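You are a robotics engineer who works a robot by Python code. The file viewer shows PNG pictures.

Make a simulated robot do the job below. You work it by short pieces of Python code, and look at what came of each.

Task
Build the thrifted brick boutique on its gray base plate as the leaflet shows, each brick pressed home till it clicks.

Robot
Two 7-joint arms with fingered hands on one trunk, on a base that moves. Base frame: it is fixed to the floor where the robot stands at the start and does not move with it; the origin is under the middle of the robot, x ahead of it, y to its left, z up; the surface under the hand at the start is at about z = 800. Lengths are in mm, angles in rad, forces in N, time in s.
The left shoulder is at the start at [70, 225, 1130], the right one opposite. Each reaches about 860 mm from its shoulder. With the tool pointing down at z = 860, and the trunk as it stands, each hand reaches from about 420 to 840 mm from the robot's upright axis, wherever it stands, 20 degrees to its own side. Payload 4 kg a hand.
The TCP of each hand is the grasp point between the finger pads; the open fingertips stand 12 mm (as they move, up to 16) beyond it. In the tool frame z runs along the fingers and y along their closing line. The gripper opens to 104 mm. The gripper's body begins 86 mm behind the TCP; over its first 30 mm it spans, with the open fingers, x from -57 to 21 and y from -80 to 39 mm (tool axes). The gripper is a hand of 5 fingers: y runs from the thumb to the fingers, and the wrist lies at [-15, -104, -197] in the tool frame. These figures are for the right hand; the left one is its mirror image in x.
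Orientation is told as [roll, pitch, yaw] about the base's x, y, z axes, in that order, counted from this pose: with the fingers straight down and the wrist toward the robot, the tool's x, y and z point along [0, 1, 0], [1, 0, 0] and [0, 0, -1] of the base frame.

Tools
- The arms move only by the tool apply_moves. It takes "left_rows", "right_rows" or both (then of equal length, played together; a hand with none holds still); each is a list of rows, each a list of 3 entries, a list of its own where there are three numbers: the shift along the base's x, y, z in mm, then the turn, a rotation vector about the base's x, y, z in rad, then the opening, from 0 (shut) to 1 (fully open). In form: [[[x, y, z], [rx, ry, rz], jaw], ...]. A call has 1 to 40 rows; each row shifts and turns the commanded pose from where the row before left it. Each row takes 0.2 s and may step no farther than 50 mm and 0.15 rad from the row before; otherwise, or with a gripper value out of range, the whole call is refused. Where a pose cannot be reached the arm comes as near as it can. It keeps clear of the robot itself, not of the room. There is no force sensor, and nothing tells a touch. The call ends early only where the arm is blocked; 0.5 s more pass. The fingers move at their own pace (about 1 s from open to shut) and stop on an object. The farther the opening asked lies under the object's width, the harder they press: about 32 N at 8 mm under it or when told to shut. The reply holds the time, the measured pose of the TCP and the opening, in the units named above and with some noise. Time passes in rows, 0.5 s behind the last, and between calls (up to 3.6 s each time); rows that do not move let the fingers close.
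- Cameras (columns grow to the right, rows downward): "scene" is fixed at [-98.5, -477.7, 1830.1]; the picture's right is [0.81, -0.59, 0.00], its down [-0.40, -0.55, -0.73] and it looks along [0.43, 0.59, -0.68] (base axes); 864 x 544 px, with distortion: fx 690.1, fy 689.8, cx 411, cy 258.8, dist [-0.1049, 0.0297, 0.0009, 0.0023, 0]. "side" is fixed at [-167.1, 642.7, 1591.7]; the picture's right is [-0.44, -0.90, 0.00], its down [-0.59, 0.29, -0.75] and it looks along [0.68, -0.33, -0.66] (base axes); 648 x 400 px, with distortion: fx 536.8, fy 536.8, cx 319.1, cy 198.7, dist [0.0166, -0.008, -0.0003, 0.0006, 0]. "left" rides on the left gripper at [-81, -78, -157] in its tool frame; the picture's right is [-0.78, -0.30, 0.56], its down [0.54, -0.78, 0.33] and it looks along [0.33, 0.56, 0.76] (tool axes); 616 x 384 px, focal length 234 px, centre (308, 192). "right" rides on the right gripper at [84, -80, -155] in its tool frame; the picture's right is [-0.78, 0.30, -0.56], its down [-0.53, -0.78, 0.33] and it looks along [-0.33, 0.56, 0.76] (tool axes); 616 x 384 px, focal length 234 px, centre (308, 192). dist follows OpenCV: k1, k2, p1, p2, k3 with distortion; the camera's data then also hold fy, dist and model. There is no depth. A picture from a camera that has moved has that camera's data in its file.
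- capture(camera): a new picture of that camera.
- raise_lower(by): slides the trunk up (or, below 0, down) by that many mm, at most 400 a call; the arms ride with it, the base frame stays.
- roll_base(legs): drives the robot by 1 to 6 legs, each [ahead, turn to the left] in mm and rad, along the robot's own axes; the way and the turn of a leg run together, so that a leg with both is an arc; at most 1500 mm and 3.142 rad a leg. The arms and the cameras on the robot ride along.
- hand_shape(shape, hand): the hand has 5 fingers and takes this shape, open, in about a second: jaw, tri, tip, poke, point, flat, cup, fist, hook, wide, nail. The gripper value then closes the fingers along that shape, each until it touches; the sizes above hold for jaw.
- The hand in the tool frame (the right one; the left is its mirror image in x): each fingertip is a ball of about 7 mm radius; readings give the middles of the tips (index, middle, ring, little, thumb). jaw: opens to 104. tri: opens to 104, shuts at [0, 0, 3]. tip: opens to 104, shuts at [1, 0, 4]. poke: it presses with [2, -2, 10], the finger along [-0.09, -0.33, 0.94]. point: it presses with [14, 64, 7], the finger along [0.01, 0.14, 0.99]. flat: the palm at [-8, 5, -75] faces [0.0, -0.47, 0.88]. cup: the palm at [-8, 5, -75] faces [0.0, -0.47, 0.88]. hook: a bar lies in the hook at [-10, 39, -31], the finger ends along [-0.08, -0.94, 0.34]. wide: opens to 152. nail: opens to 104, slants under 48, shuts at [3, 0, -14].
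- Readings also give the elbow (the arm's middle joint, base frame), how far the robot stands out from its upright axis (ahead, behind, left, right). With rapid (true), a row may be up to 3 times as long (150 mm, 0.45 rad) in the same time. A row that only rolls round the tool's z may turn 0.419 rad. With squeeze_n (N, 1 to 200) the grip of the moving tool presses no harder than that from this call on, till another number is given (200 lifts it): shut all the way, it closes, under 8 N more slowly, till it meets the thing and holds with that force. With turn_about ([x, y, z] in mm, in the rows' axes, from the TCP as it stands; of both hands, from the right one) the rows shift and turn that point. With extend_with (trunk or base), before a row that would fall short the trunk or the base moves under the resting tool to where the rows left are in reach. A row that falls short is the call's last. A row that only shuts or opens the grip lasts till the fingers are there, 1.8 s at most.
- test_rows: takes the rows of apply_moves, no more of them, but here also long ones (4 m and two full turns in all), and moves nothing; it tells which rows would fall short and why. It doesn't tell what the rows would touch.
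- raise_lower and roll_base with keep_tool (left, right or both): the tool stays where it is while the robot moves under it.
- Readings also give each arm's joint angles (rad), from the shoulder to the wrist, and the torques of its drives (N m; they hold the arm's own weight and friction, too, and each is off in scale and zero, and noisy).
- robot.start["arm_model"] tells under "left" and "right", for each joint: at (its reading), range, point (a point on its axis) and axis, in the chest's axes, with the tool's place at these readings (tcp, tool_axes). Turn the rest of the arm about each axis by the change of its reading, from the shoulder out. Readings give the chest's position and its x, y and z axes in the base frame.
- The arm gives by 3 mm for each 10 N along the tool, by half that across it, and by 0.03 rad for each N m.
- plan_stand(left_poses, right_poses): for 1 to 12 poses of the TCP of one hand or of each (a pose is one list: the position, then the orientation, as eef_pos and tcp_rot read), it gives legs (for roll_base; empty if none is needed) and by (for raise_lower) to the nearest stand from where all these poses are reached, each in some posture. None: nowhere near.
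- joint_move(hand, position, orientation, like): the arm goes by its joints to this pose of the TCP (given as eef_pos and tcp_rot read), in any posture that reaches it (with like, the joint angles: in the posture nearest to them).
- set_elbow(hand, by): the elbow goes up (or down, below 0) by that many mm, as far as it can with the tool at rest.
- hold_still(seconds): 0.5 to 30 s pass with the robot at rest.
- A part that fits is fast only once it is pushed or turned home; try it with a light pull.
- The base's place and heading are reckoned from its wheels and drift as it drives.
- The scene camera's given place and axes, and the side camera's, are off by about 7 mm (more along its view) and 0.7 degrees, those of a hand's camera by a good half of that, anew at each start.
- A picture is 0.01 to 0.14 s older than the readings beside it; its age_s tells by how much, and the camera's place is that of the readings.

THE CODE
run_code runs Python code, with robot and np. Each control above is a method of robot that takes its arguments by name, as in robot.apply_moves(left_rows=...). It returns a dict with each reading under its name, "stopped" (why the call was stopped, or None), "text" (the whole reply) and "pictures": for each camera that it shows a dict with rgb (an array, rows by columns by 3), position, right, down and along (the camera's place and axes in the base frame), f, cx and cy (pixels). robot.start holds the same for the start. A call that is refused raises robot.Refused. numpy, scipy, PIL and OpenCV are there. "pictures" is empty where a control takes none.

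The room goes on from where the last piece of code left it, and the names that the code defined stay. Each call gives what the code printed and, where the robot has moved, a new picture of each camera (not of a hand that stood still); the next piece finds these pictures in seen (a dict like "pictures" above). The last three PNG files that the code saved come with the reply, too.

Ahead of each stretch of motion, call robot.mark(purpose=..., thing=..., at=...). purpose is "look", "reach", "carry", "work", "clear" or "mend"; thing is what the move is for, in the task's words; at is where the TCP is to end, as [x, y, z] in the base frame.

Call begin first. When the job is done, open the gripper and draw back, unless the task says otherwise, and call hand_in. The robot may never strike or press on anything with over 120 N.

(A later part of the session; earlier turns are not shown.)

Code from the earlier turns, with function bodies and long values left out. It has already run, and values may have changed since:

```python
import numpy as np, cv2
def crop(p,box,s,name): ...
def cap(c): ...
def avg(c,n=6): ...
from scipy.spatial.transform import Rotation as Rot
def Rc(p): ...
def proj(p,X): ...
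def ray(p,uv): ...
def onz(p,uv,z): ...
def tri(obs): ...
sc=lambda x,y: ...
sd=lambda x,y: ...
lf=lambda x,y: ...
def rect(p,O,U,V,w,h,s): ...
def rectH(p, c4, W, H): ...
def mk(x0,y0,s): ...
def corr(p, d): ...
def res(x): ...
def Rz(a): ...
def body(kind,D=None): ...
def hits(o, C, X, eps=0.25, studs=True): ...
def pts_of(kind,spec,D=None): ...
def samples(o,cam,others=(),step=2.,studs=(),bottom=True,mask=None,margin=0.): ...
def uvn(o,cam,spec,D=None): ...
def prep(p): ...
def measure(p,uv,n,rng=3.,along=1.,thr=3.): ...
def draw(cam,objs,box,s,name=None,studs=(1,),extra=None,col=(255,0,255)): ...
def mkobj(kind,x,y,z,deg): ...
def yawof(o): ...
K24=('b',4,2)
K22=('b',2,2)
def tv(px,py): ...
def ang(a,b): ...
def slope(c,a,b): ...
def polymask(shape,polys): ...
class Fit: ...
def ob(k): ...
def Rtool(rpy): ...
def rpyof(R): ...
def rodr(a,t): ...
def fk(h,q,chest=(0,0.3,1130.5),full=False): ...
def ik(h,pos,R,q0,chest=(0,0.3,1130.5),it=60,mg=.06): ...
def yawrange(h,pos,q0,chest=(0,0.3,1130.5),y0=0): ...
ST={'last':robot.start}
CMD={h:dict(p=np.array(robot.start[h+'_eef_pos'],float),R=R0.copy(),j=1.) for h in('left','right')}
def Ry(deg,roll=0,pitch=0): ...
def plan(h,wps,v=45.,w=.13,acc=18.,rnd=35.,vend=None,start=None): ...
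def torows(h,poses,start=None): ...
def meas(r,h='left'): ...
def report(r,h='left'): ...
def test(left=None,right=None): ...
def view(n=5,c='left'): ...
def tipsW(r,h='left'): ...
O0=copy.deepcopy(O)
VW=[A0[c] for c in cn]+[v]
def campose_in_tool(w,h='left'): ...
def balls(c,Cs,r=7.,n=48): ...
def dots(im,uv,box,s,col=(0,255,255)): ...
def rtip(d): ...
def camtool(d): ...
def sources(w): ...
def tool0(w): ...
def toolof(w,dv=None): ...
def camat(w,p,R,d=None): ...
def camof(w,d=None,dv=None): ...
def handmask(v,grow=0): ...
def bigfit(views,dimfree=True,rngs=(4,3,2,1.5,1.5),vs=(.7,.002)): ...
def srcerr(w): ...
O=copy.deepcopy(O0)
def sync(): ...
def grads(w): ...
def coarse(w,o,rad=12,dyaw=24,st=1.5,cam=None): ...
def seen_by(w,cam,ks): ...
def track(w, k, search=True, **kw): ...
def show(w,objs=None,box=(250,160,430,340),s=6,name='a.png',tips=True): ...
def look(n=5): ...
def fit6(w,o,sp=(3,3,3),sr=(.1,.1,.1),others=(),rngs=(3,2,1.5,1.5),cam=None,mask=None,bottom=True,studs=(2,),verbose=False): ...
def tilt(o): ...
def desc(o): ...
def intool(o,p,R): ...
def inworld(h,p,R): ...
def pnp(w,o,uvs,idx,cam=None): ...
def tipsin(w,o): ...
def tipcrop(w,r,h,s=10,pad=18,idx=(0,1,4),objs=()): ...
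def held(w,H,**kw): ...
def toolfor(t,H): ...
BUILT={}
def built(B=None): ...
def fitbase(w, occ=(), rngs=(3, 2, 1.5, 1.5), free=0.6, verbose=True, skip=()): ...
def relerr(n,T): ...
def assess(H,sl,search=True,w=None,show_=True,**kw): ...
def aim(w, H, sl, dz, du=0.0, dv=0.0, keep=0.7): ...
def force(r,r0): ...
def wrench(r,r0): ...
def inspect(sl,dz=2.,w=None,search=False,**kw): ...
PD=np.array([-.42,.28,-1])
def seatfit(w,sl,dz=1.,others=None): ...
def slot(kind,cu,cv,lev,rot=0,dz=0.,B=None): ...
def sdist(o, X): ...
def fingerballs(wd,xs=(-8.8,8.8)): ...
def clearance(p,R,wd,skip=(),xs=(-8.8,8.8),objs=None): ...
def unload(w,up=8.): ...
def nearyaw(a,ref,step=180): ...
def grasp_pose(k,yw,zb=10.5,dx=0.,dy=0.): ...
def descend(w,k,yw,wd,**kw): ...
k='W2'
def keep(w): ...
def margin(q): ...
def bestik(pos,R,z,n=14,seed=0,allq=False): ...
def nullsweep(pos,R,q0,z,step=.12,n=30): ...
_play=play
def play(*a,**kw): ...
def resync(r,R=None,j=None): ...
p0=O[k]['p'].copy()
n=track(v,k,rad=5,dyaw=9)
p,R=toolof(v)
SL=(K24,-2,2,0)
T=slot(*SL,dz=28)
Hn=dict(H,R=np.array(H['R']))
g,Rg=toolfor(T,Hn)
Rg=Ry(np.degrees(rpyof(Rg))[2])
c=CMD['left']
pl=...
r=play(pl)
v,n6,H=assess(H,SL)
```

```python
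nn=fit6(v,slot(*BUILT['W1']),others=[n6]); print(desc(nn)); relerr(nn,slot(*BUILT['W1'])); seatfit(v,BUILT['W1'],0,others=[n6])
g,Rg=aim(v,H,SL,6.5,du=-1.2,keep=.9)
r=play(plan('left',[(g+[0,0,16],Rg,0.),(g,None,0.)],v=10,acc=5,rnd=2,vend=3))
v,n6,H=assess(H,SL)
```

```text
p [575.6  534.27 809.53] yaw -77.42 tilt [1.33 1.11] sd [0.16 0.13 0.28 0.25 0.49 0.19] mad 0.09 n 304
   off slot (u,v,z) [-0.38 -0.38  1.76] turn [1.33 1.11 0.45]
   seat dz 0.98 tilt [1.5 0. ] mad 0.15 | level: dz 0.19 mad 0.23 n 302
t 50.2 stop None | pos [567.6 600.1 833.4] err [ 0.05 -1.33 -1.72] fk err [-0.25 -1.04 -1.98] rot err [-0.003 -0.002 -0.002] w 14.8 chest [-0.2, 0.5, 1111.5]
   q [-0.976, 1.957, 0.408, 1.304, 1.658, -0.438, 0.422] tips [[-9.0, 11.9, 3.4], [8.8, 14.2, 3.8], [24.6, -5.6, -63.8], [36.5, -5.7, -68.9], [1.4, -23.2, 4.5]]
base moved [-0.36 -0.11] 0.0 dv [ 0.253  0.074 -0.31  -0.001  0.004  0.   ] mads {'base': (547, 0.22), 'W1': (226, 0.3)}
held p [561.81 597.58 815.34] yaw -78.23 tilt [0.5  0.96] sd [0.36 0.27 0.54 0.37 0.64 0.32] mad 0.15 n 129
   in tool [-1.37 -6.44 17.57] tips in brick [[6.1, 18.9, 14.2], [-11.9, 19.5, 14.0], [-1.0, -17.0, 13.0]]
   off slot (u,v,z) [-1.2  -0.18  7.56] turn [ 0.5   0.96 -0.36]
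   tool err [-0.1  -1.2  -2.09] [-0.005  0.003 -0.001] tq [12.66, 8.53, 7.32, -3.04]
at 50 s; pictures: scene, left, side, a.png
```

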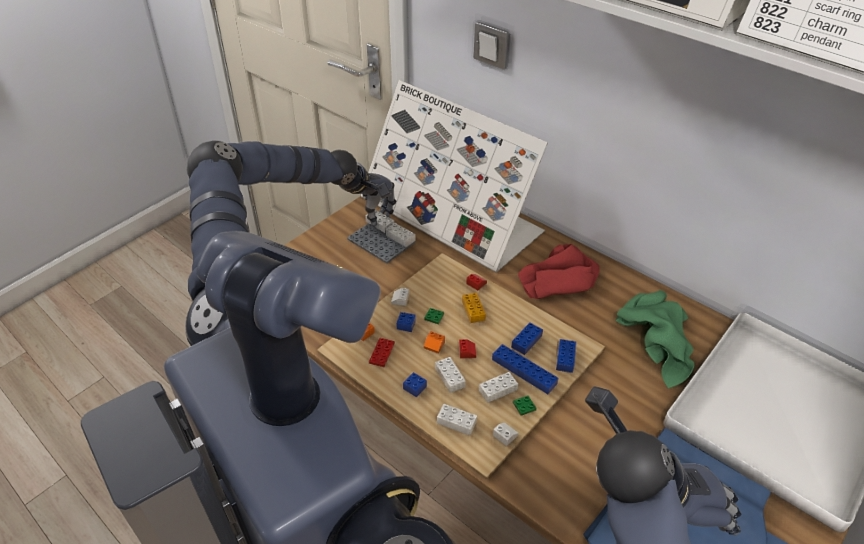

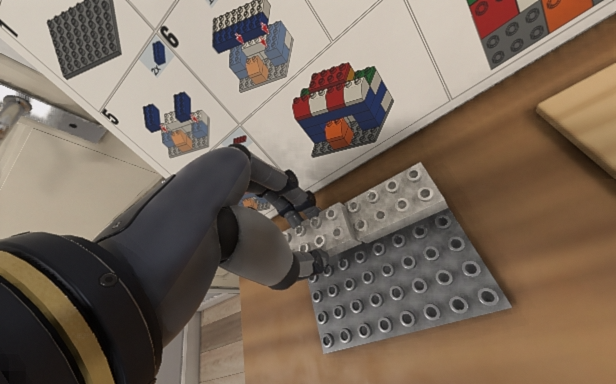

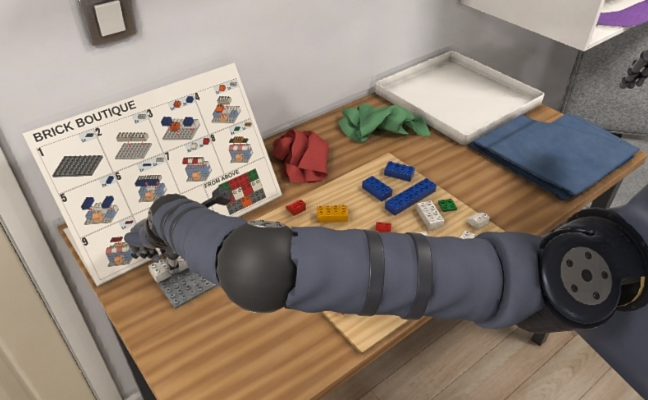

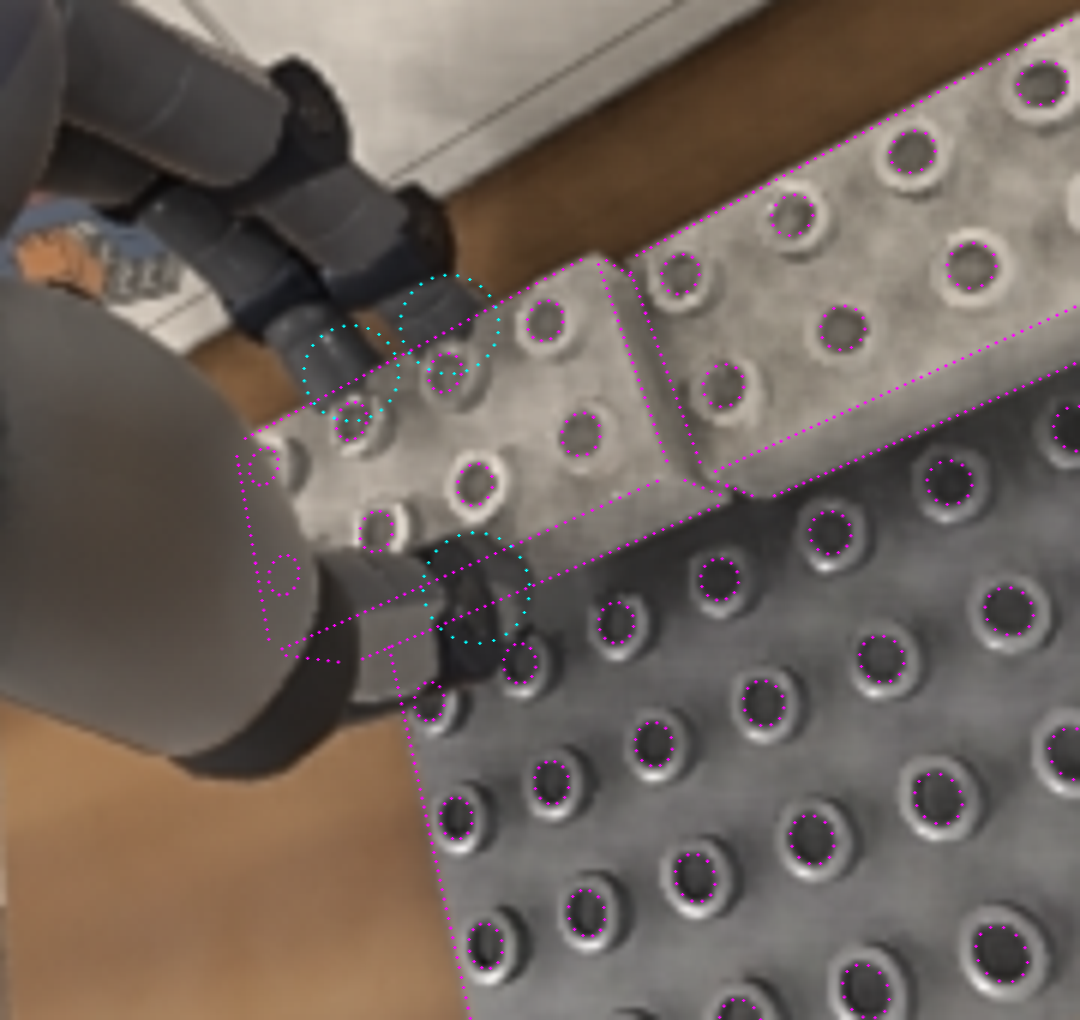

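```python
def rel(a,b): return ((a['p']-b['p'])@b['R']).round(2),np.degrees(Rot.from_matrix(b['R'].T@a['R']).as_rotvec()).round(2)
for st in ((2,),(1,),(1,2),()):
    b6=fit6(v,O['base'],others=built()+[n6],bottom=False,studs=st); w6=fit6(v,slot(*BUILT['W1']),others=[n6],studs=st)
    print(st,'base',rel(b6,O['base']),round(b6['mad'],2),'W1',rel(w6,slot(*BUILT['W1'],B=b6)),round(w6['mad'],2))
for w in VW[4:]:
    c=camof(w)
    for k_ in w['see']:
        o=O0[k_]; uv=proj(c,o['p']+[0,0,18])[0]
        if o['kind'][0] in 'b' and 30<uv[0]<590 and 30<uv[1]<360 and (o['p']-c['position'])@c['along']>0:
            n=fit6(w,o); e,a=rel(n,o); print(k_,uv.round(),'dist',round(np.linalg.norm(o['p']-c['position'])),(n['p']-o['p']).round(2),a,round(n['mad'],2),n['sd'][2].round(2))
```

```text
(2,) base (array([0.03, 0.04, 0.09]), array([ 0.17,  0.08, -0.01])) 0.19 W1 (array([ 0.07, -0.09,  0.69]), array([ 1.05, -0.44, -0.04])) 0.14
(1,) base (array([0.02, 0.04, 0.02]), array([-0.27, -0.1 , -0.03])) 0.15 W1 (array([ 0.11, -0.16,  0.91]), array([ 1.38, -0.38, -0.1 ])) 0.12
(1, 2) base (array([ 0.01,  0.03, -0.  ]), array([-0.18, -0.08, -0.01])) 0.22 W1 (array([ 0.1 , -0.08,  0.75]), array([ 1.37, -0.29, -0.06])) 0.16
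() base (array([0.04, 0.08, 0.34]), array([ 0.28, -0.03, -0.03])) 0.08 W1 (array([ 0.14, -0.23,  0.57]), array([ 0.81, -0.64, -0.16])) 0.09
Y [402. 139.] dist 285 [ 0.37  0.   -0.43] [0.28 0.56 0.3 ] 0.12 0.51
W1 [342. 239.] dist 269 [-0.16 -0.25  0.63] [ 0.54 -0.29 -0.08] 0.1 0.48
W2 [358. 115.] dist 323 [0.06 0.16 0.26] [0.75 0.22 0.17] 0.12 0.7
B24a [456.  32.] dist 355 [ 0.57 -0.83 -0.9 ] [ 0.17 -0.23 -0.03] 0.14 0.45
B22a [505. 268.] dist 243 [ 0.33 -0.26 -2.31] [ 1.03 -0.86  0.21] 0.21 0.63
Y [386. 115.] dist 233 [ 0.36  0.04 -0.27] [0.29 0.37 0.19] 0.09 0.29
W2 [337.  90.] dist 276 [0.28 0.   0.03] [ 0.67 -0.11  0.04] 0.15 0.46
B22a [521. 279.] dist 186 [-0.49  0.16 -0.64] [-0.3   1.49 -0.17] 0.16 0.3
W1b [342. 262.] dist 202 [-0.13 -0.19  0.68] [ 0.49 -0.19 -0.01] 0.1 0.28
Y [368. 111.] dist 263 [ 0.48 -0.12 -0.51] [0.24 0.34 0.18] 0.08 0.38
W2 [327.  91.] dist 310 [-0.28  0.24  0.45] [0.6  0.28 0.23] 0.15 0.58
B22a [467. 238.] dist 203 [ 1.15 -0.4  -3.  ] [ 1.95 -1.42 -0.03] 0.24 0.47
W1c [326. 235.] dist 229 [-0.41 -0.15  0.92] [0.33 1.58 1.02] 0.17 0.45
Y [412.  95.] dist 223 [ 0.25  0.03 -0.23] [0.03 0.46 0.31] 0.15 0.22
W2 [372.  53.] dist 270 [0.16 0.07 0.11] [ 0.65 -0.01 -0.1 ] 0.11 0.33
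B22a [473. 298.] dist 175 [ 2.4  -2.38  2.53] [ -0.12 -11.22   0.15] 0.11 0.33
W1c [317. 229.] dist 204 [ 0.38 -0.02 -0.18] [ 0.8  -0.23 -0.11] 0.11 0.34
Y [334. 320.] dist 235 [ 0.26  0.1  -0.26] [ 0.76  0.12 -0.28] 0.17 0.32
W2 [329. 237.] dist 240 [ 0.17 -0.12  0.38] [ 0.6  -0.27 -0.04] 0.09 0.4
B24a [509. 255.] dist 213 [ 0.26 -0.14 -0.67] [0.25 0.91 0.18] 0.15 0.17
at 50 s; pictures: none, as the robot has not moved
```

```python
def setdown(w,H,sl,dz=2.5,wd=42,rise=27,yaw=None,du=0.,dv=0.,off=(0,-4.5),top=0.):
    g,Rg=aim(w,H,sl,dz,du=du,dv=dv,keep=1.); c=CMD['left']; j=c['j']
    ps=[(np.r_[g[:2],(c['p'][2]*.6+g[2]*.4)],Rg,j),(g,Rg,j),(g,Rg,j),(g,Rg,wd/104)]
    T=slot(*sl); yw=yaw if yaw is not None else nearyaw(yawof(T),np.degrees(rpyof(Rg))[2],90); Rp=Ry(yw)
    e=toolof(w)[0]-w['cmd']['p']
    q=T['p']+Rp[:,0]*off[0]+Rp[:,1]*off[1]-e; q[2]=T['p'][2]+body(T['kind'])[4]+4+4.4+11+6-e[2]+top
    ps+=plan('left',[(np.r_[g[:2],max(q[2]-8,g[2]+1)],None,wd/104),(q,Rp,wd/104)],v=20,acc=10,rnd=5,start=dict(p=g,R=Rg,j=wd/104))
    return play(ps)
r=setdown(v,H,SL); rfree=r
v,n6=inspect(SL,4)
```

```text
t 53.0 stop None | pos [559.3 597.2 851.3] err [ 1.36  0.5  -2.48] fk err [-0.16 -0.67 -1.96] rot err [-0.004  0.003 -0.002] w 42.3 chest [-0.2, 0.4, 1111.5]
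   q [-0.935, 1.883, 0.485, 1.306, 1.796, -0.538, 0.159] tips [[-9.0, 28.4, 3.2], [8.8, 28.2, 4.2], [25.3, -7.3, -54.6], [35.5, -8.2, -62.6], [-0.5, -28.6, 3.1]]
base moved [0.51 0.59] 0.05 dv [-0.357 -0.407  0.085 -0.     0.003 -0.   ] mads {'base': (510, 0.21), 'W1': (207, 0.31)}
brick p [562.7  596.86 811.66] yaw -78.04 tilt [ 0.25 -0.22] sd [0.31 0.26 0.47 0.33 0.4  0.2 ] mad 0.11 n 221
   off slot (u,v,z) [ 0.19 -0.06  3.89] turn [ 0.25 -0.22 -0.21]
   tips in brick [[9.2, 24.1, 36.3], [-8.6, 23.9, 35.3], [0.8, -32.9, 37.0]] tool err [ 0.44 -0.85 -2.35]
at 53 s; pictures: scene, left, side, a.png
```

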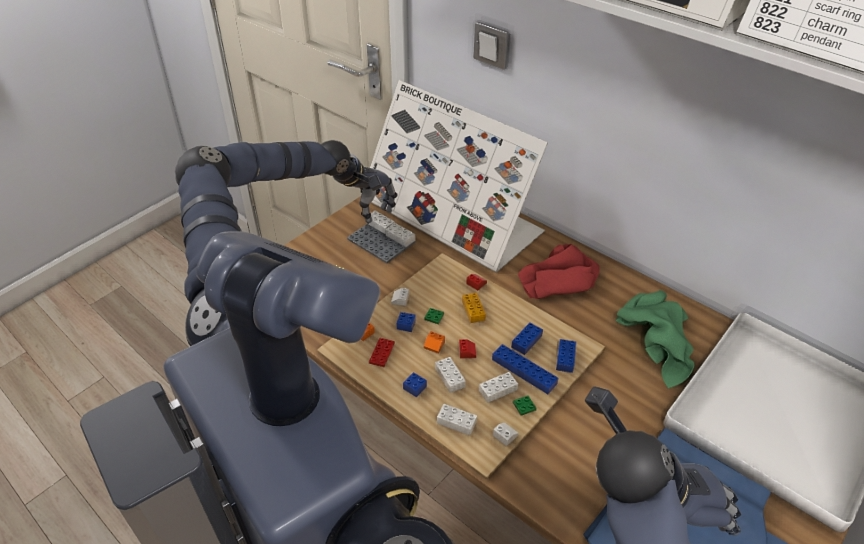

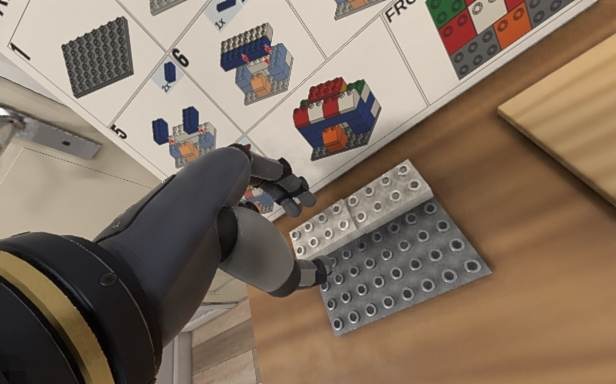

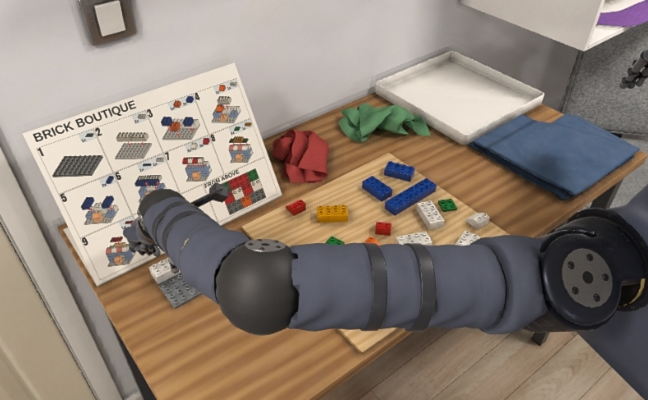

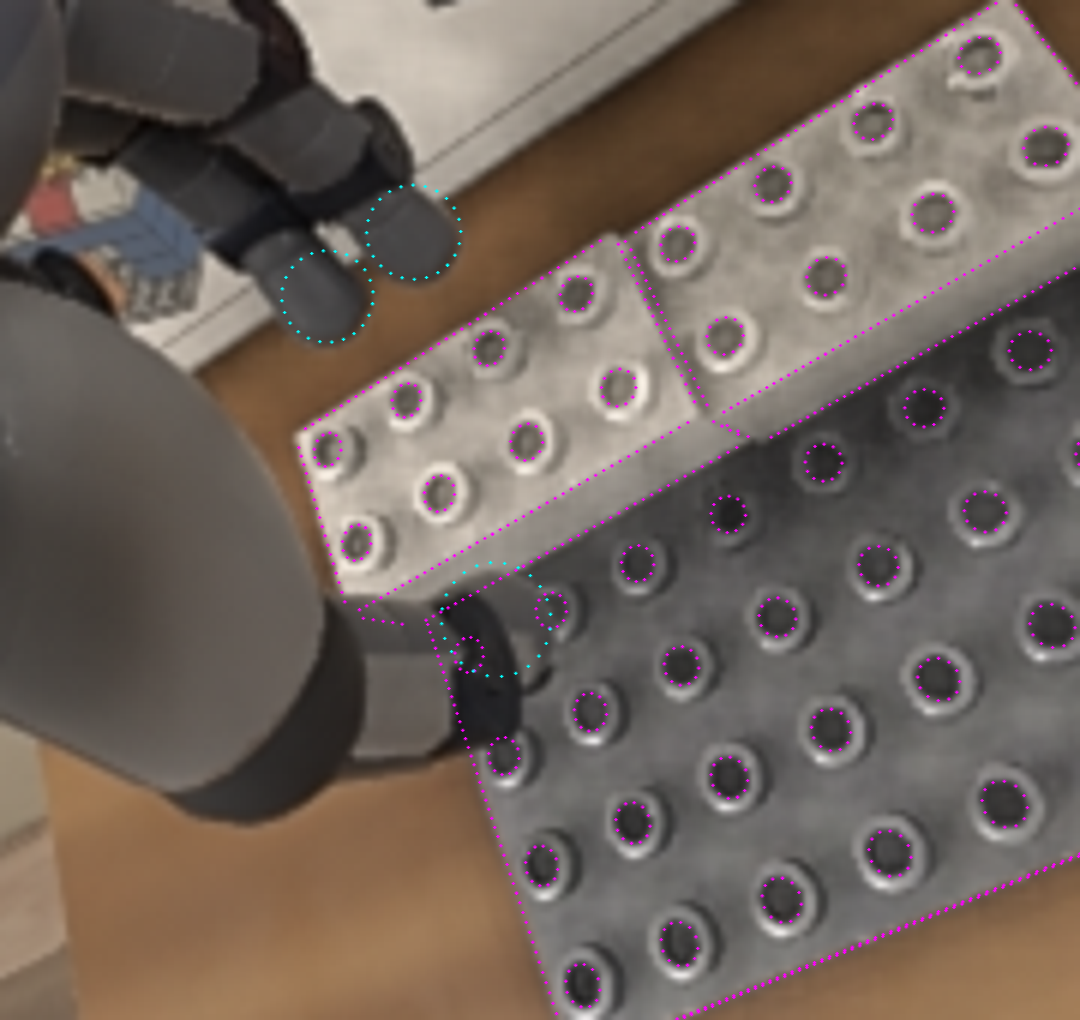

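```python
def press(depth=28,gap=6.,pd=None,shift=(0,0,0),j=0.):
    c=CMD['left']; pd=PD if pd is None else pd; q1=c['p']+shift; q2=q1+[0,0,-gap]; q3=q2+pd*depth
    ps=[(q1,c['R'],j)]+plan('left',[(q2,None,j),(q3,None,j)],v=7,acc=5,rnd=1,vend=4,start=dict(p=q1,R=c['R'],j=j))
    r=play(ps); print('force',force(r,rfree).round(1)); return r
robot.mark(purpose='work',thing='white 2x4 brick',at=[559,597,841])
r=press(28); v,n6=inspect(SL,.5); seatfit(v,SL,.5); seatfit(v,BUILT['W1'],0,others=[n6]);
```

```text
t 56.1 stop None | pos [555.5 598.4 840.4] err [ 9.32 -6.14 20.62] fk err [ 8.51 -8.94 15.91] rot err [-0.005 -0.035 -0.001] w 0.1 chest [-2.1, -5.1, 1111.5]
   q [-0.96, 1.88, 0.447, 1.3, 1.845, -0.445, 0.122] tips [[-8.7, 1.1, 2.7], [9.2, 0.3, 1.3], [24.5, -5.1, -64.0], [36.8, -6.0, -68.8], [0.2, -7.5, 3.0]]
force [ 3.1 -6.6 31.1]
base moved [-0.36  0.19] 0.07 dv [ 0.252 -0.13   1.057  0.001  0.002  0.   ] mads {'base': (548, 0.22), 'W1': (212, 0.33)}
brick p [562.34 597.06 809.88] yaw -78.07 tilt [ 7.49 -0.9 ] sd [0.62 0.45 1.02 0.44 1.5  0.55] mad 0.13 n 117
   off slot (u,v,z) [ 0.21 -0.02  2.1 ] turn [ 7.49 -0.92 -0.25]
   tips in brick [[7.8, -2.1, 27.9], [-10.1, -2.8, 29.4], [-1.1, -10.7, 28.5]] tool err [ 9.11 -7.6  20.14]
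   seat dz 0.60 tilt [ 2.  -1.4] mad 0.15 | level: dz 0.47 mad 0.26 n 111
   seat dz 0.76 tilt [ 1.5 -0.1] mad 0.16 | level: dz -0.01 mad 0.24 n 302
at 56 s; pictures: scene, right, left, side, a.png
```

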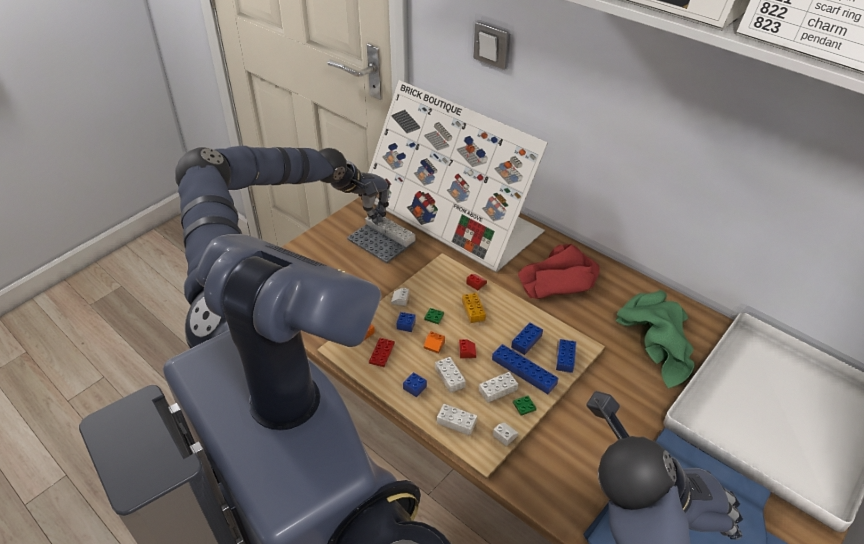

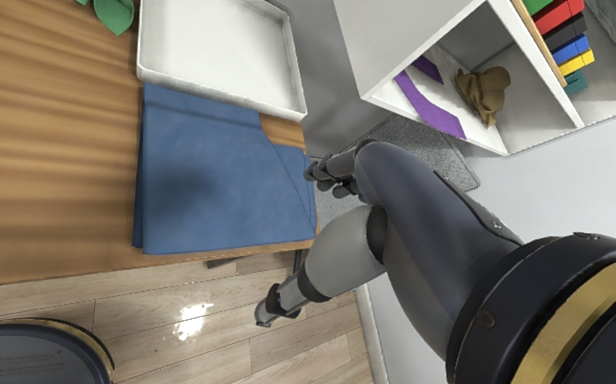

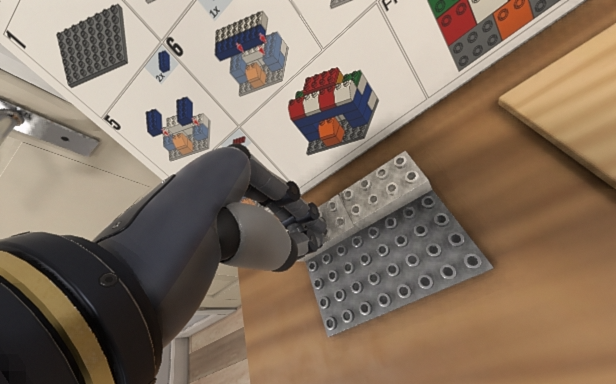

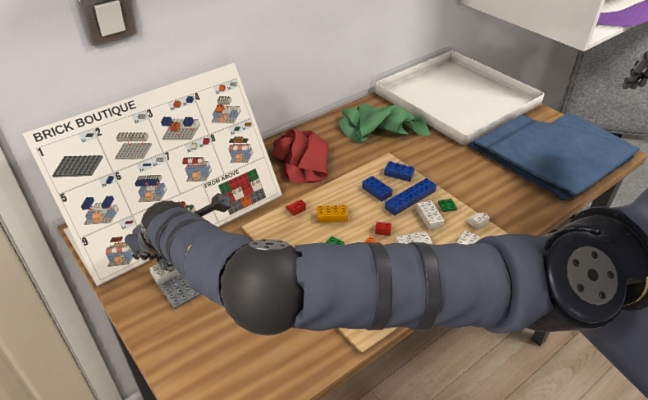

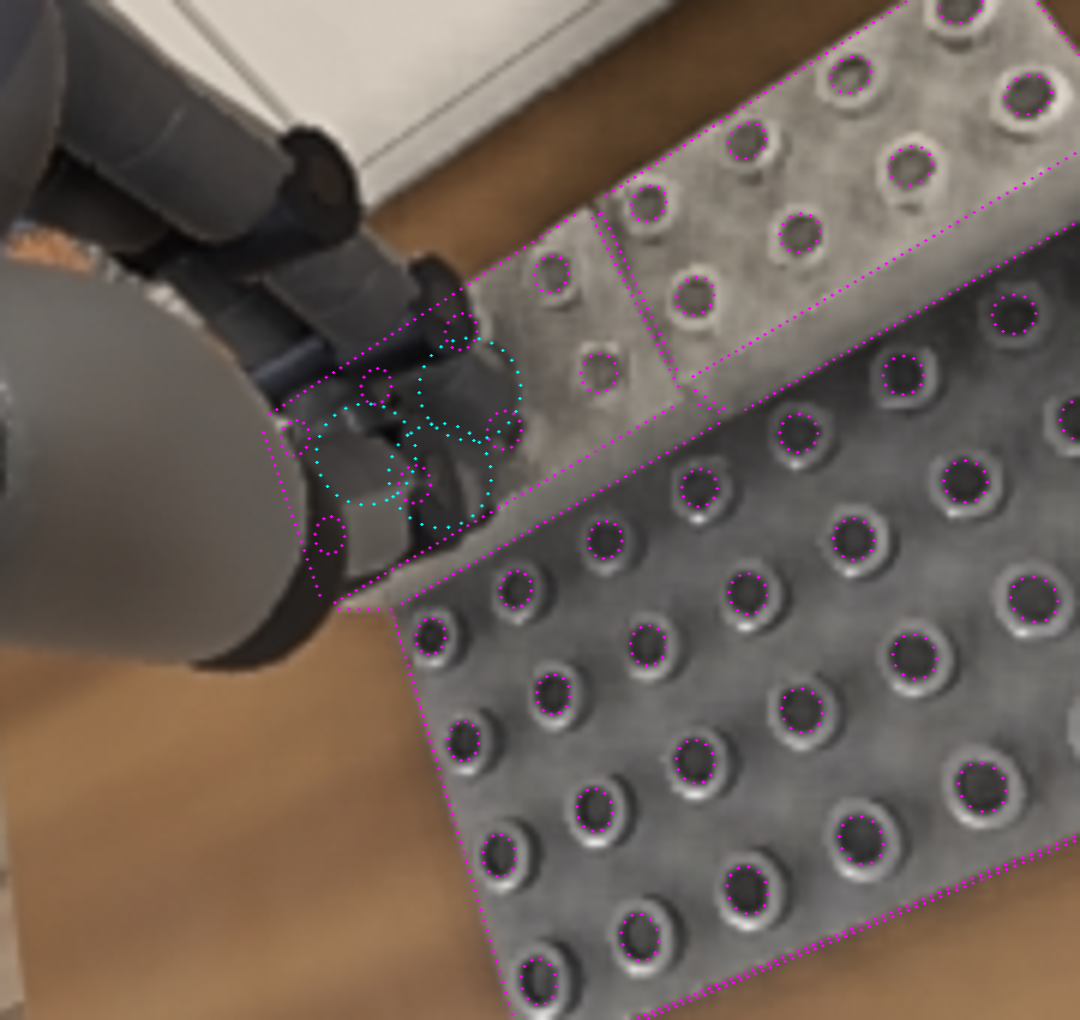

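```python
EFREE=np.array([.3,-1.,-2.2])
def repress(w,sl,fu=0.,fv=0.,depth=32,high=4.,R=None,j=1/104,lift=5.,pd=None,fy=8.):
    # from wherever the hand is (loaded or not): lift just clear, put the two finger tips at (fu,fv) on the brick, press
    c=CMD['left']; R=c['R'] if R is None else R; T=slot(*sl); pd=PD if pd is None else pd; p,_=toolof(w)
    zc=T['p'][2]+body(T['kind'])[4]+4.4+6.5+4
    q=T['p']+T['R']@[fu,fv,0]-R[:,1]*fy-EFREE; q[2]=zc+high+lift-EFREE[2]
    wps=[]
    if c['p'][2]<q[2]-1: wps+=[(p-EFREE+[0,0,.5],None,c['j']),(np.r_[(p-EFREE)[:2],max(q[2],p[2]-EFREE[2]+lift)],None,c['j'])]
    ps=plan('left',wps+[(q,R,j)],v=14,acc=8,rnd=3,vend=4)
    if abs(c['j']-j)>.005: ps=[(a,b,c['j']) for a,b,_ in ps[:-2]]+[(a,b,j) for a,b,_ in ps[-2:]]+[(q,R,j)]
    q2=q-[0,0,lift]; q3=q2-[0,0,high]+pd*depth
    ps+=plan('left',[(q2,None,j),(q3,None,j)],v=8,acc=5,rnd=1,vend=5,start=dict(p=q,R=R,j=j))
    r=play(ps); print('force',force(r,rfree).round(1)); return r
r=repress(v,SL,0,3,depth=30); v,n6=inspect(SL,.5); seatfit(v,SL,.5); seatfit(v,BUILT['W1'],0,others=[n6]);
```

```text
t 58.9 stop None | pos [555.9 598.7 839.2] err [11.38 -6.92 25.81] fk err [10.65 -9.03 21.17] rot err [-0.002 -0.04  -0.003] w 0.1 chest [-2.6, -5.6, 1111.6]
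   q [-0.97, 1.88, 0.452, 1.295, 1.848, -0.435, 0.119] tips [[-8.4, 2.3, 3.5], [9.4, -1.1, 1.9], [25.8, -5.2, -62.9], [36.5, -6.6, -68.9], [-0.1, -6.0, 2.8]]
force [ 1.4 -6.5 41.4]
base moved [-0.18 -0.15] -0.05 dv [0.123 0.101 1.659 0.    0.003 0.   ] mads {'base': (552, 0.21), 'W1': (214, 0.32)}
brick p [562.14 597.02 809.91] yaw -78.08 tilt [ 7.09 -0.54] sd [0.62 0.43 0.94 0.41 1.52 0.54] mad 0.14 n 129
   off slot (u,v,z) [ 0.07 -0.05  2.14] turn [ 7.09 -0.56 -0.24]
   tips in brick [[6.6, -0.7, 26.0], [-11.2, -4.0, 27.9], [-1.7, -8.9, 27.5]] tool err [10.98 -7.91 25.66]
   seat dz 0.68 tilt [ 2.1 -1.3] mad 0.18 | level: dz 0.49 mad 0.14 n 120
   seat dz 0.82 tilt [ 1.6 -0.1] mad 0.16 | level: dz 0.01 mad 0.26 n 305
at 59 s; pictures: scene, side, a.png
```

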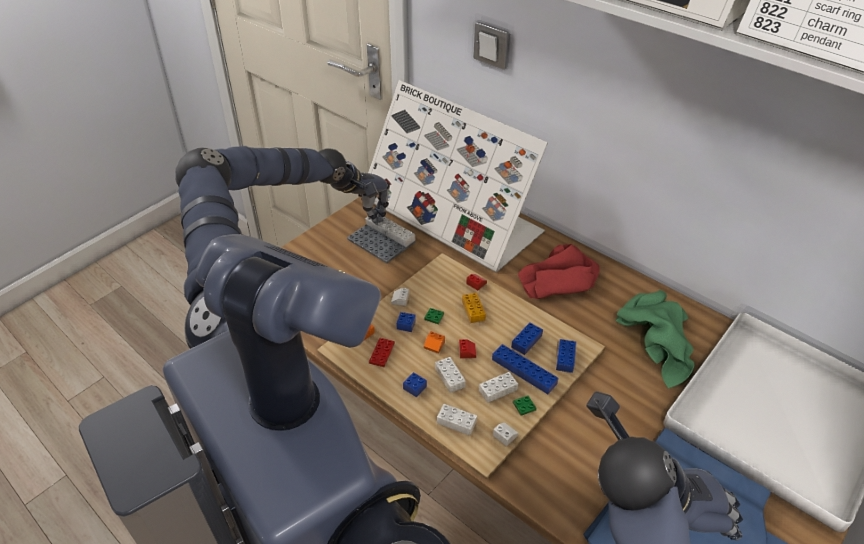

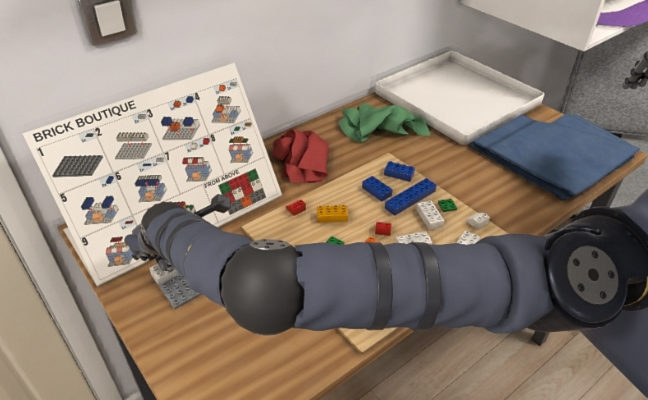

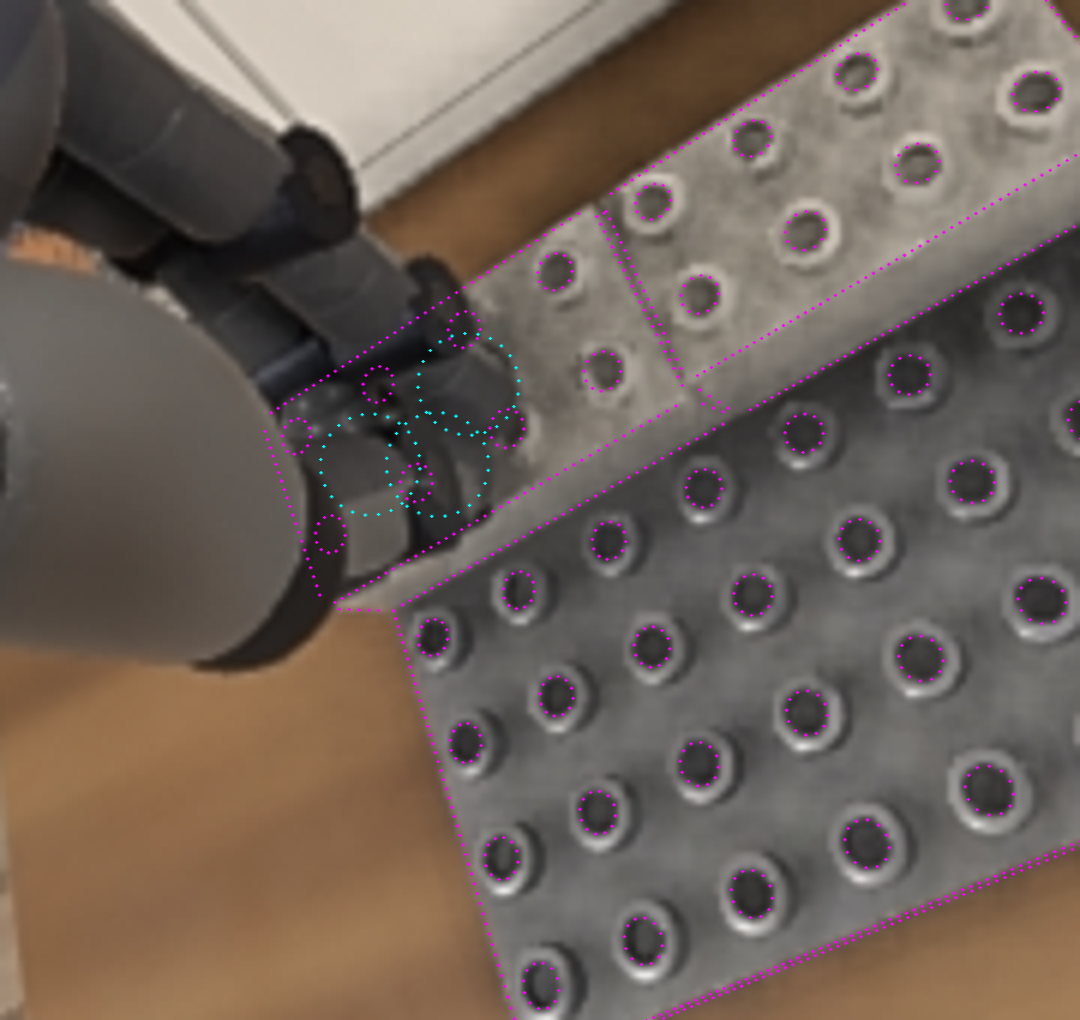

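```python
r=repress(v,SL,0,7.5,depth=22,j=0.,fy=2.); v,n6=inspect(SL,.5); seatfit(v,SL,.5); seatfit(v,BUILT['W1'],0,others=[n6]);
```

```text
t 61.9 stop None | pos [567.4 599.3 840.8] err [ 9.39 -6.12 19.41] fk err [ 9.39 -5.35 17.73] rot err [-0.005 -0.038 -0.001] w 0.1 chest [-1.4, -2.6, 1111.4]
   q [-0.986, 1.93, 0.435, 1.251, 1.951, -0.424, 0.063] tips [[-8.4, 2.3, 3.5], [8.2, 1.7, 3.3], [24.8, -4.6, -64.0], [36.8, -7.7, -68.2], [-0.1, -6.0, 2.8]]
force [ 3.9 -3.5 29.4]
base moved [0.24 0.4 ] 0.03 dv [-0.17  -0.276  0.734  0.     0.003 -0.   ] mads {'base': (560, 0.23), 'W1': (218, 0.32)}
brick p [562.11 596.29 808.93] yaw -77.94 tilt [ 0.06 -0.72] sd [0.35 0.24 0.58 0.3  0.58 0.25] mad 0.08 n 169
   off slot (u,v,z) [ 1.13 -0.54  1.16] turn [ 0.06 -0.72 -0.17]
   tips in brick [[6.8, 8.2, 28.3], [-9.8, 7.6, 28.5], [-1.5, -0.1, 28.8]] tool err [ 9.31 -5.93 19.27]
   seat dz -0.23 tilt [ 0.  -0.7] mad 0.13 | level: dz -0.14 mad 0.13 n 168
   seat dz 0.91 tilt [ 1.5 -0.3] mad 0.14 | level: dz 0.12 mad 0.25 n 286
at 62 s; pictures: scene, left, side, a.png
```

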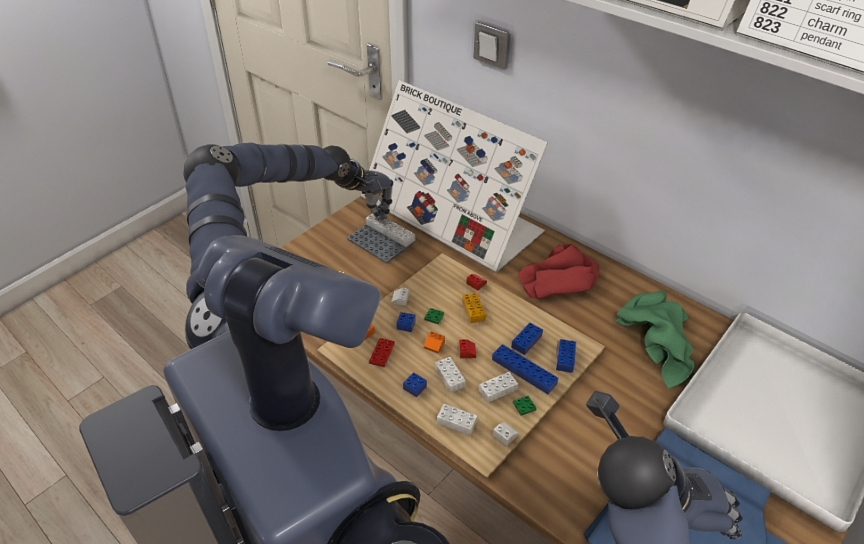

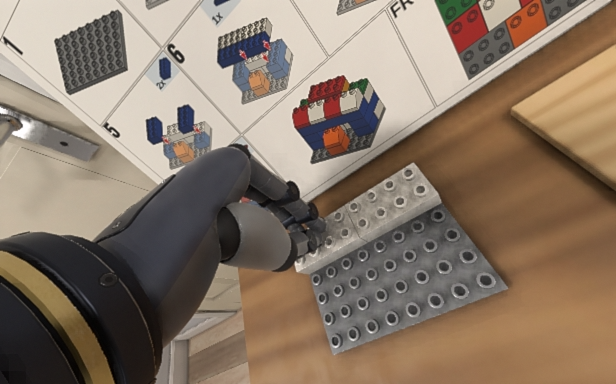

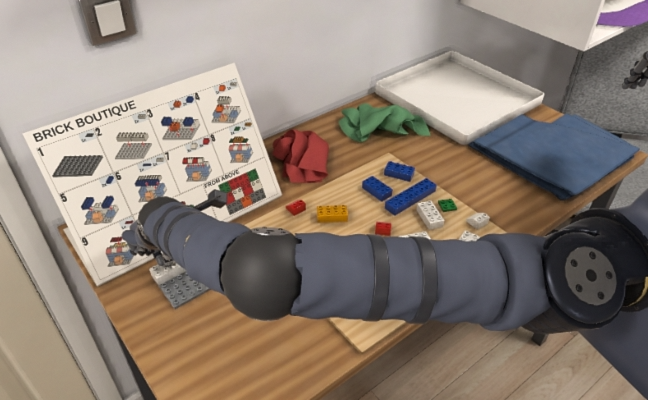

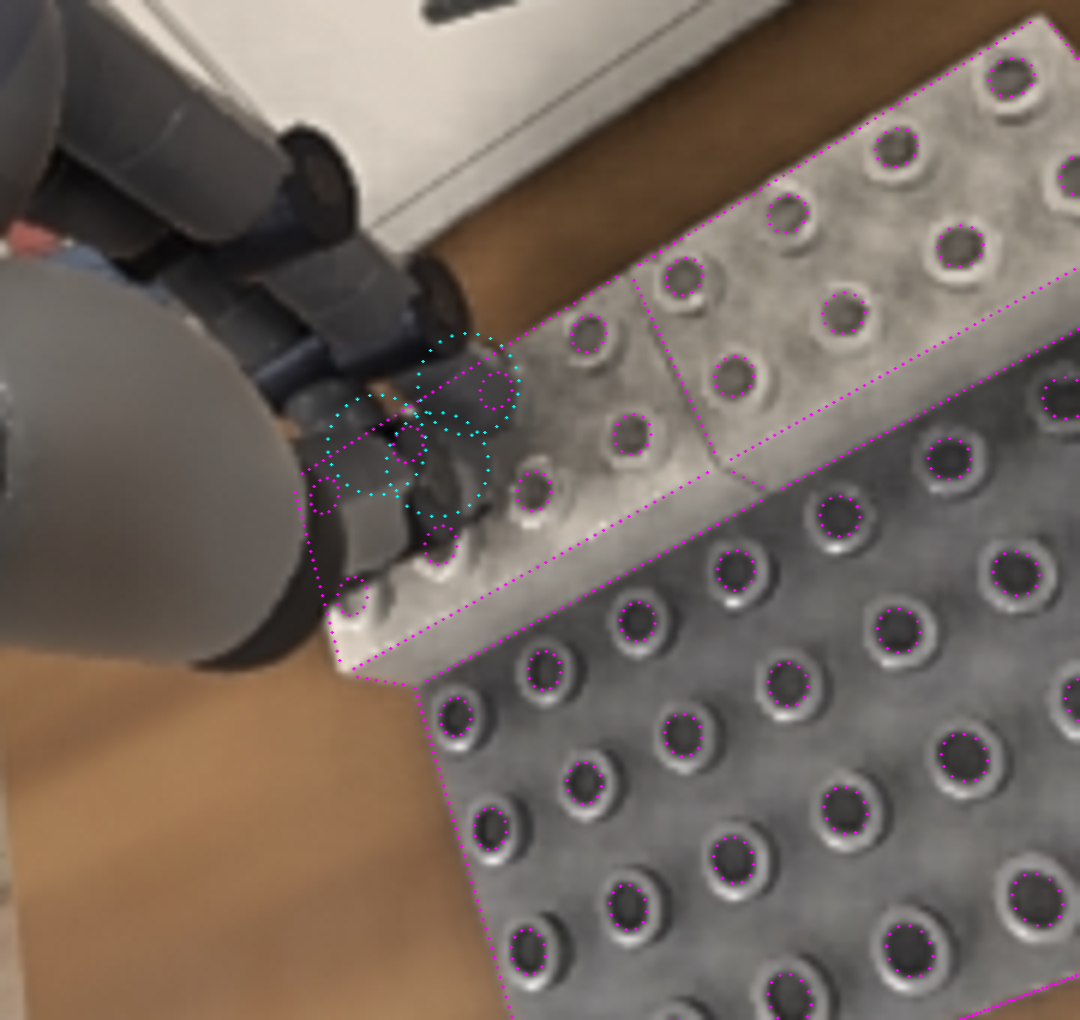

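```python
BUILT['W2']=SL; O['W2']['on']='plate'
v=look(12); fitbase(v)
crop(v,(310,155,450,265),10,'a.png')
# stud centres of both bricks, laid on the seated stud plane
def studfit(w,o,cam=None,others=()):
    cam=cam or camof(w); V_,F_,E_,st,h=body(o['kind']); sp=samples(o,cam,others,studs=(1,2),mask=w['mask']); out={}
    for i in range(len(st)):
        s_=sp[(sp[:,0]==2)&(sp[:,1]==i)]
        if len(s_)<12: continue
        d=np.zeros(2); 
        for it in range(4):
            q=dict(o,p=o['p']+o['R']@np.r_[d,0]); uv,n=uvn(q,cam,s_); m,wt=measure(w,uv,n,1.2,.4); e=((m-uv)*n).sum(1)
            J=np.c_[[((uvn(dict(q,p=q['p']+o['R'][:,a]*.1),cam,s_)[0]-uv)*n).sum(1)/.1 for a in(0,1)]].T; J=np.c_[J,np.ones(len(J))]
            d+=np.linalg.lstsq(J*(wt+.05)[:,None],e*(wt+.05),rcond=None)[0][:2]
        out[tuple((st[i]/8).round().astype(int).tolist())]=d.round(2).tolist()
    return out
for k_ in BUILT: print(k_,studfit(v,slot(*BUILT[k_])))
print(studfit(v,O['base'],others=built()))
```

```text
base moved [0.09 0.16] 0.01 dv [-0.064 -0.114  0.738  0.     0.003  0.   ] mads {'base': (560, 0.23), 'W1': (218, 0.32), 'W2': (102, 0.2)}
W1 {(-3, -1): [-0.18, -0.27], (-3, 1): [-0.4, -0.1], (-1, -1): [-0.04, -0.16], (-1, 1): [-0.05, -0.09], (1, -1): [-0.2, -0.19], (1, 1): [0.03, -0.05], (3, -1): [-0.26, -0.16], (3, 1): [-0.33, -0.07]}
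W2 {(1, -1): [0.13, 0.17], (3, -1): [-0.11, 0.05], (3, 1): [0.03, -0.07]}
{(-7, -5): [0.04, 0.03], (-7, -3): [-0.0, 0.09], (-7, -1): [0.12, -0.11], (-7, 1): [0.04, -0.14], (-5, -5): [-0.06, 0.05], (-5, -3): [-0.02, 0.04], (-5, -1): [0.11, -0.11], (-5, 1): [0.1, -0.1], (-3, -5): [-0.0, 0.04], (-3, -3): [-0.02, 0.04], (-3, -1): [-0.09, 0.02], (-3, 1): [-0.01, 0.02], (-1, -5): [-0.06, 0.06], (-1, -3): [-0.09, 0.04], (-1, -1): [-0.08, 0.02], (-1, 1): [-0.16, -0.16], (1, -5): [-0.15, 0.06], (1, -3): [-0.1, 0.09], (1, -1): [-0.1, 0.06], (1, 1): [-0.18, -0.09], (3, -5): [-0.11, 0.09], (3, -3): [-0.08, 0.15], (3, -1): [-0.13, 0.0], (3, 1): [-0.13, -0.09], (5, -5): [-0.1, 0.11], (5, -3): [-0.08, 0.16], (5, -1): [-0.14, 0.04], (5, 1): [-0.16, -0.08], (7, -5): [-0.04, 0.12], (7, -3): [-0.05, 0.08], (7, -1): [-0.07, 0.18], (7, 1): [-0.03, 0.05]}
at 62 s; pictures: a.png
```

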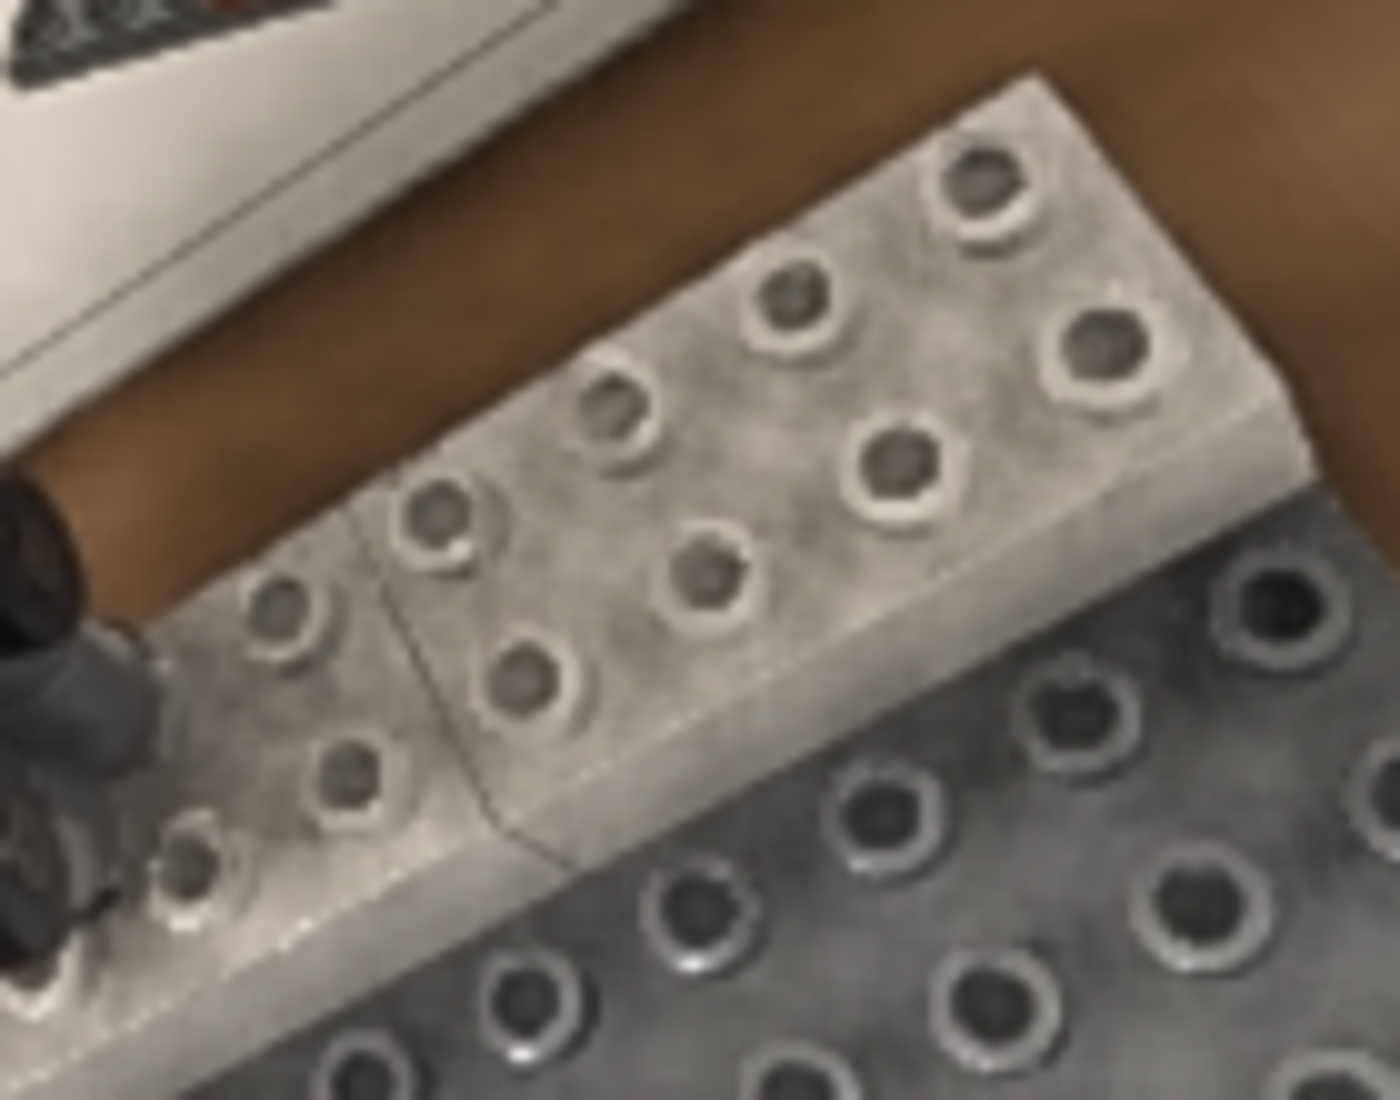

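```python
k='O22'; yw=nearyaw(yawof(O[k])+90,10,90); g,R=grasp_pose(k,yw); print(g,yw,clearance(g,R,46,skip=(k,)))
hov=g+[0,0,75]
qs=[q for m,q in bestik(hov,R,1290,n=14,allq=True) if q[5]<0 and q[1]<1.5]
sw=nullsweep(hov,R,qs[0],1290)
for q in sw[::2]: print(q.round(2),fk('left',q,(0,0,1290),True)[2][3].round(),round(margin(q),2))
q_now,ok=ik('left',np.array([567,599,870.]),Ry(12),r['left_joint angles'],(0,0,1111.5)); print(q_now,ok)
qt=min(sw,key=lambda q:abs(q[2]+.7))
for t_ in np.linspace(0,1,9):
    p_,R_,P_,A_=fk('left',q_now+(qt-q_now)*t_,(0,0,1290),True); print(p_.round(),np.degrees(rpyof(R_)).round(),P_[3].round())
```

```text
[346.164 337.455 824.85 ] 8.913652294469372 {}
[-0.17 -0.28  0.65  2.36  0.21 -1.5  -0.52] [ 31. 144. 972.] 0.12
[-0.33 -0.03  0.47  2.36  0.28 -1.42 -0.21] [-21. 224. 972.] 0.15
[-0.45  0.26  0.33  2.36  0.33 -1.32  0.11] [-53. 315. 997.] 0.15
[-0.55  0.56  0.22  2.36  0.34 -1.21  0.43] [ -58.  403. 1042.] 0.15
[-0.61  0.86  0.11  2.36  0.32 -1.1   0.76] [ -37.  476. 1103.] 0.15
[-0.64  1.15 -0.01  2.36  0.25 -1.02  1.1 ] [   6.  526. 1170.] 0.15
[-0.54  1.39 -0.22  2.36  0.17 -0.96  1.4 ] [  53.  548. 1225.] 0.15
[-0.26  1.48 -0.55  2.36  0.13 -0.94  1.53] [  76.  553. 1247.] 0.15
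[ 0.06  1.51 -0.89  2.36  0.12 -0.94  1.58] [  85.  553. 1255.] 0.15
[ 0.4   1.52 -1.24  2.36  0.11 -0.94  1.6 ] [  90.  553. 1260.] 0.15
[ 0.73  1.52 -1.58  2.36  0.1  -0.94  1.63] [  94.  553. 1263.] 0.15
[ 1.07  1.52 -1.92  2.36  0.1  -0.93  1.65] [  98.  553. 1267.] 0.15
[ 1.4   1.51 -2.26  2.36  0.09 -0.93  1.68] [ 103.  553. 1272.] 0.15
[-0.871  1.941  0.396  1.272  1.908 -0.532  0.102] True
[ 567.  599. 1048.] [ 0. -0. 12.] [ 179.  530. 1358.]
[ 513.  596. 1007.] [ 4.  7. 13.] [ 159.  537. 1353.]
[464. 587. 971.] [ 7. 12. 15.] [ 140.  543. 1345.]
[421. 569. 939.] [10. 15. 16.] [ 123.  548. 1335.]
[388. 542. 913.] [12. 15. 16.] [ 109.  552. 1322.]
[365. 506. 894.] [12. 14. 15.] [  97.  554. 1306.]
[352. 459. 884.] [11. 11. 13.] [  88.  555. 1289.]
[346. 402. 884.] [ 7.  6. 11.] [  83.  555. 1271.]
[346. 337. 900.] [-0. -0.  9.] [  81.  553. 1252.]
at 62 s; pictures: none, as the robot has not moved
```

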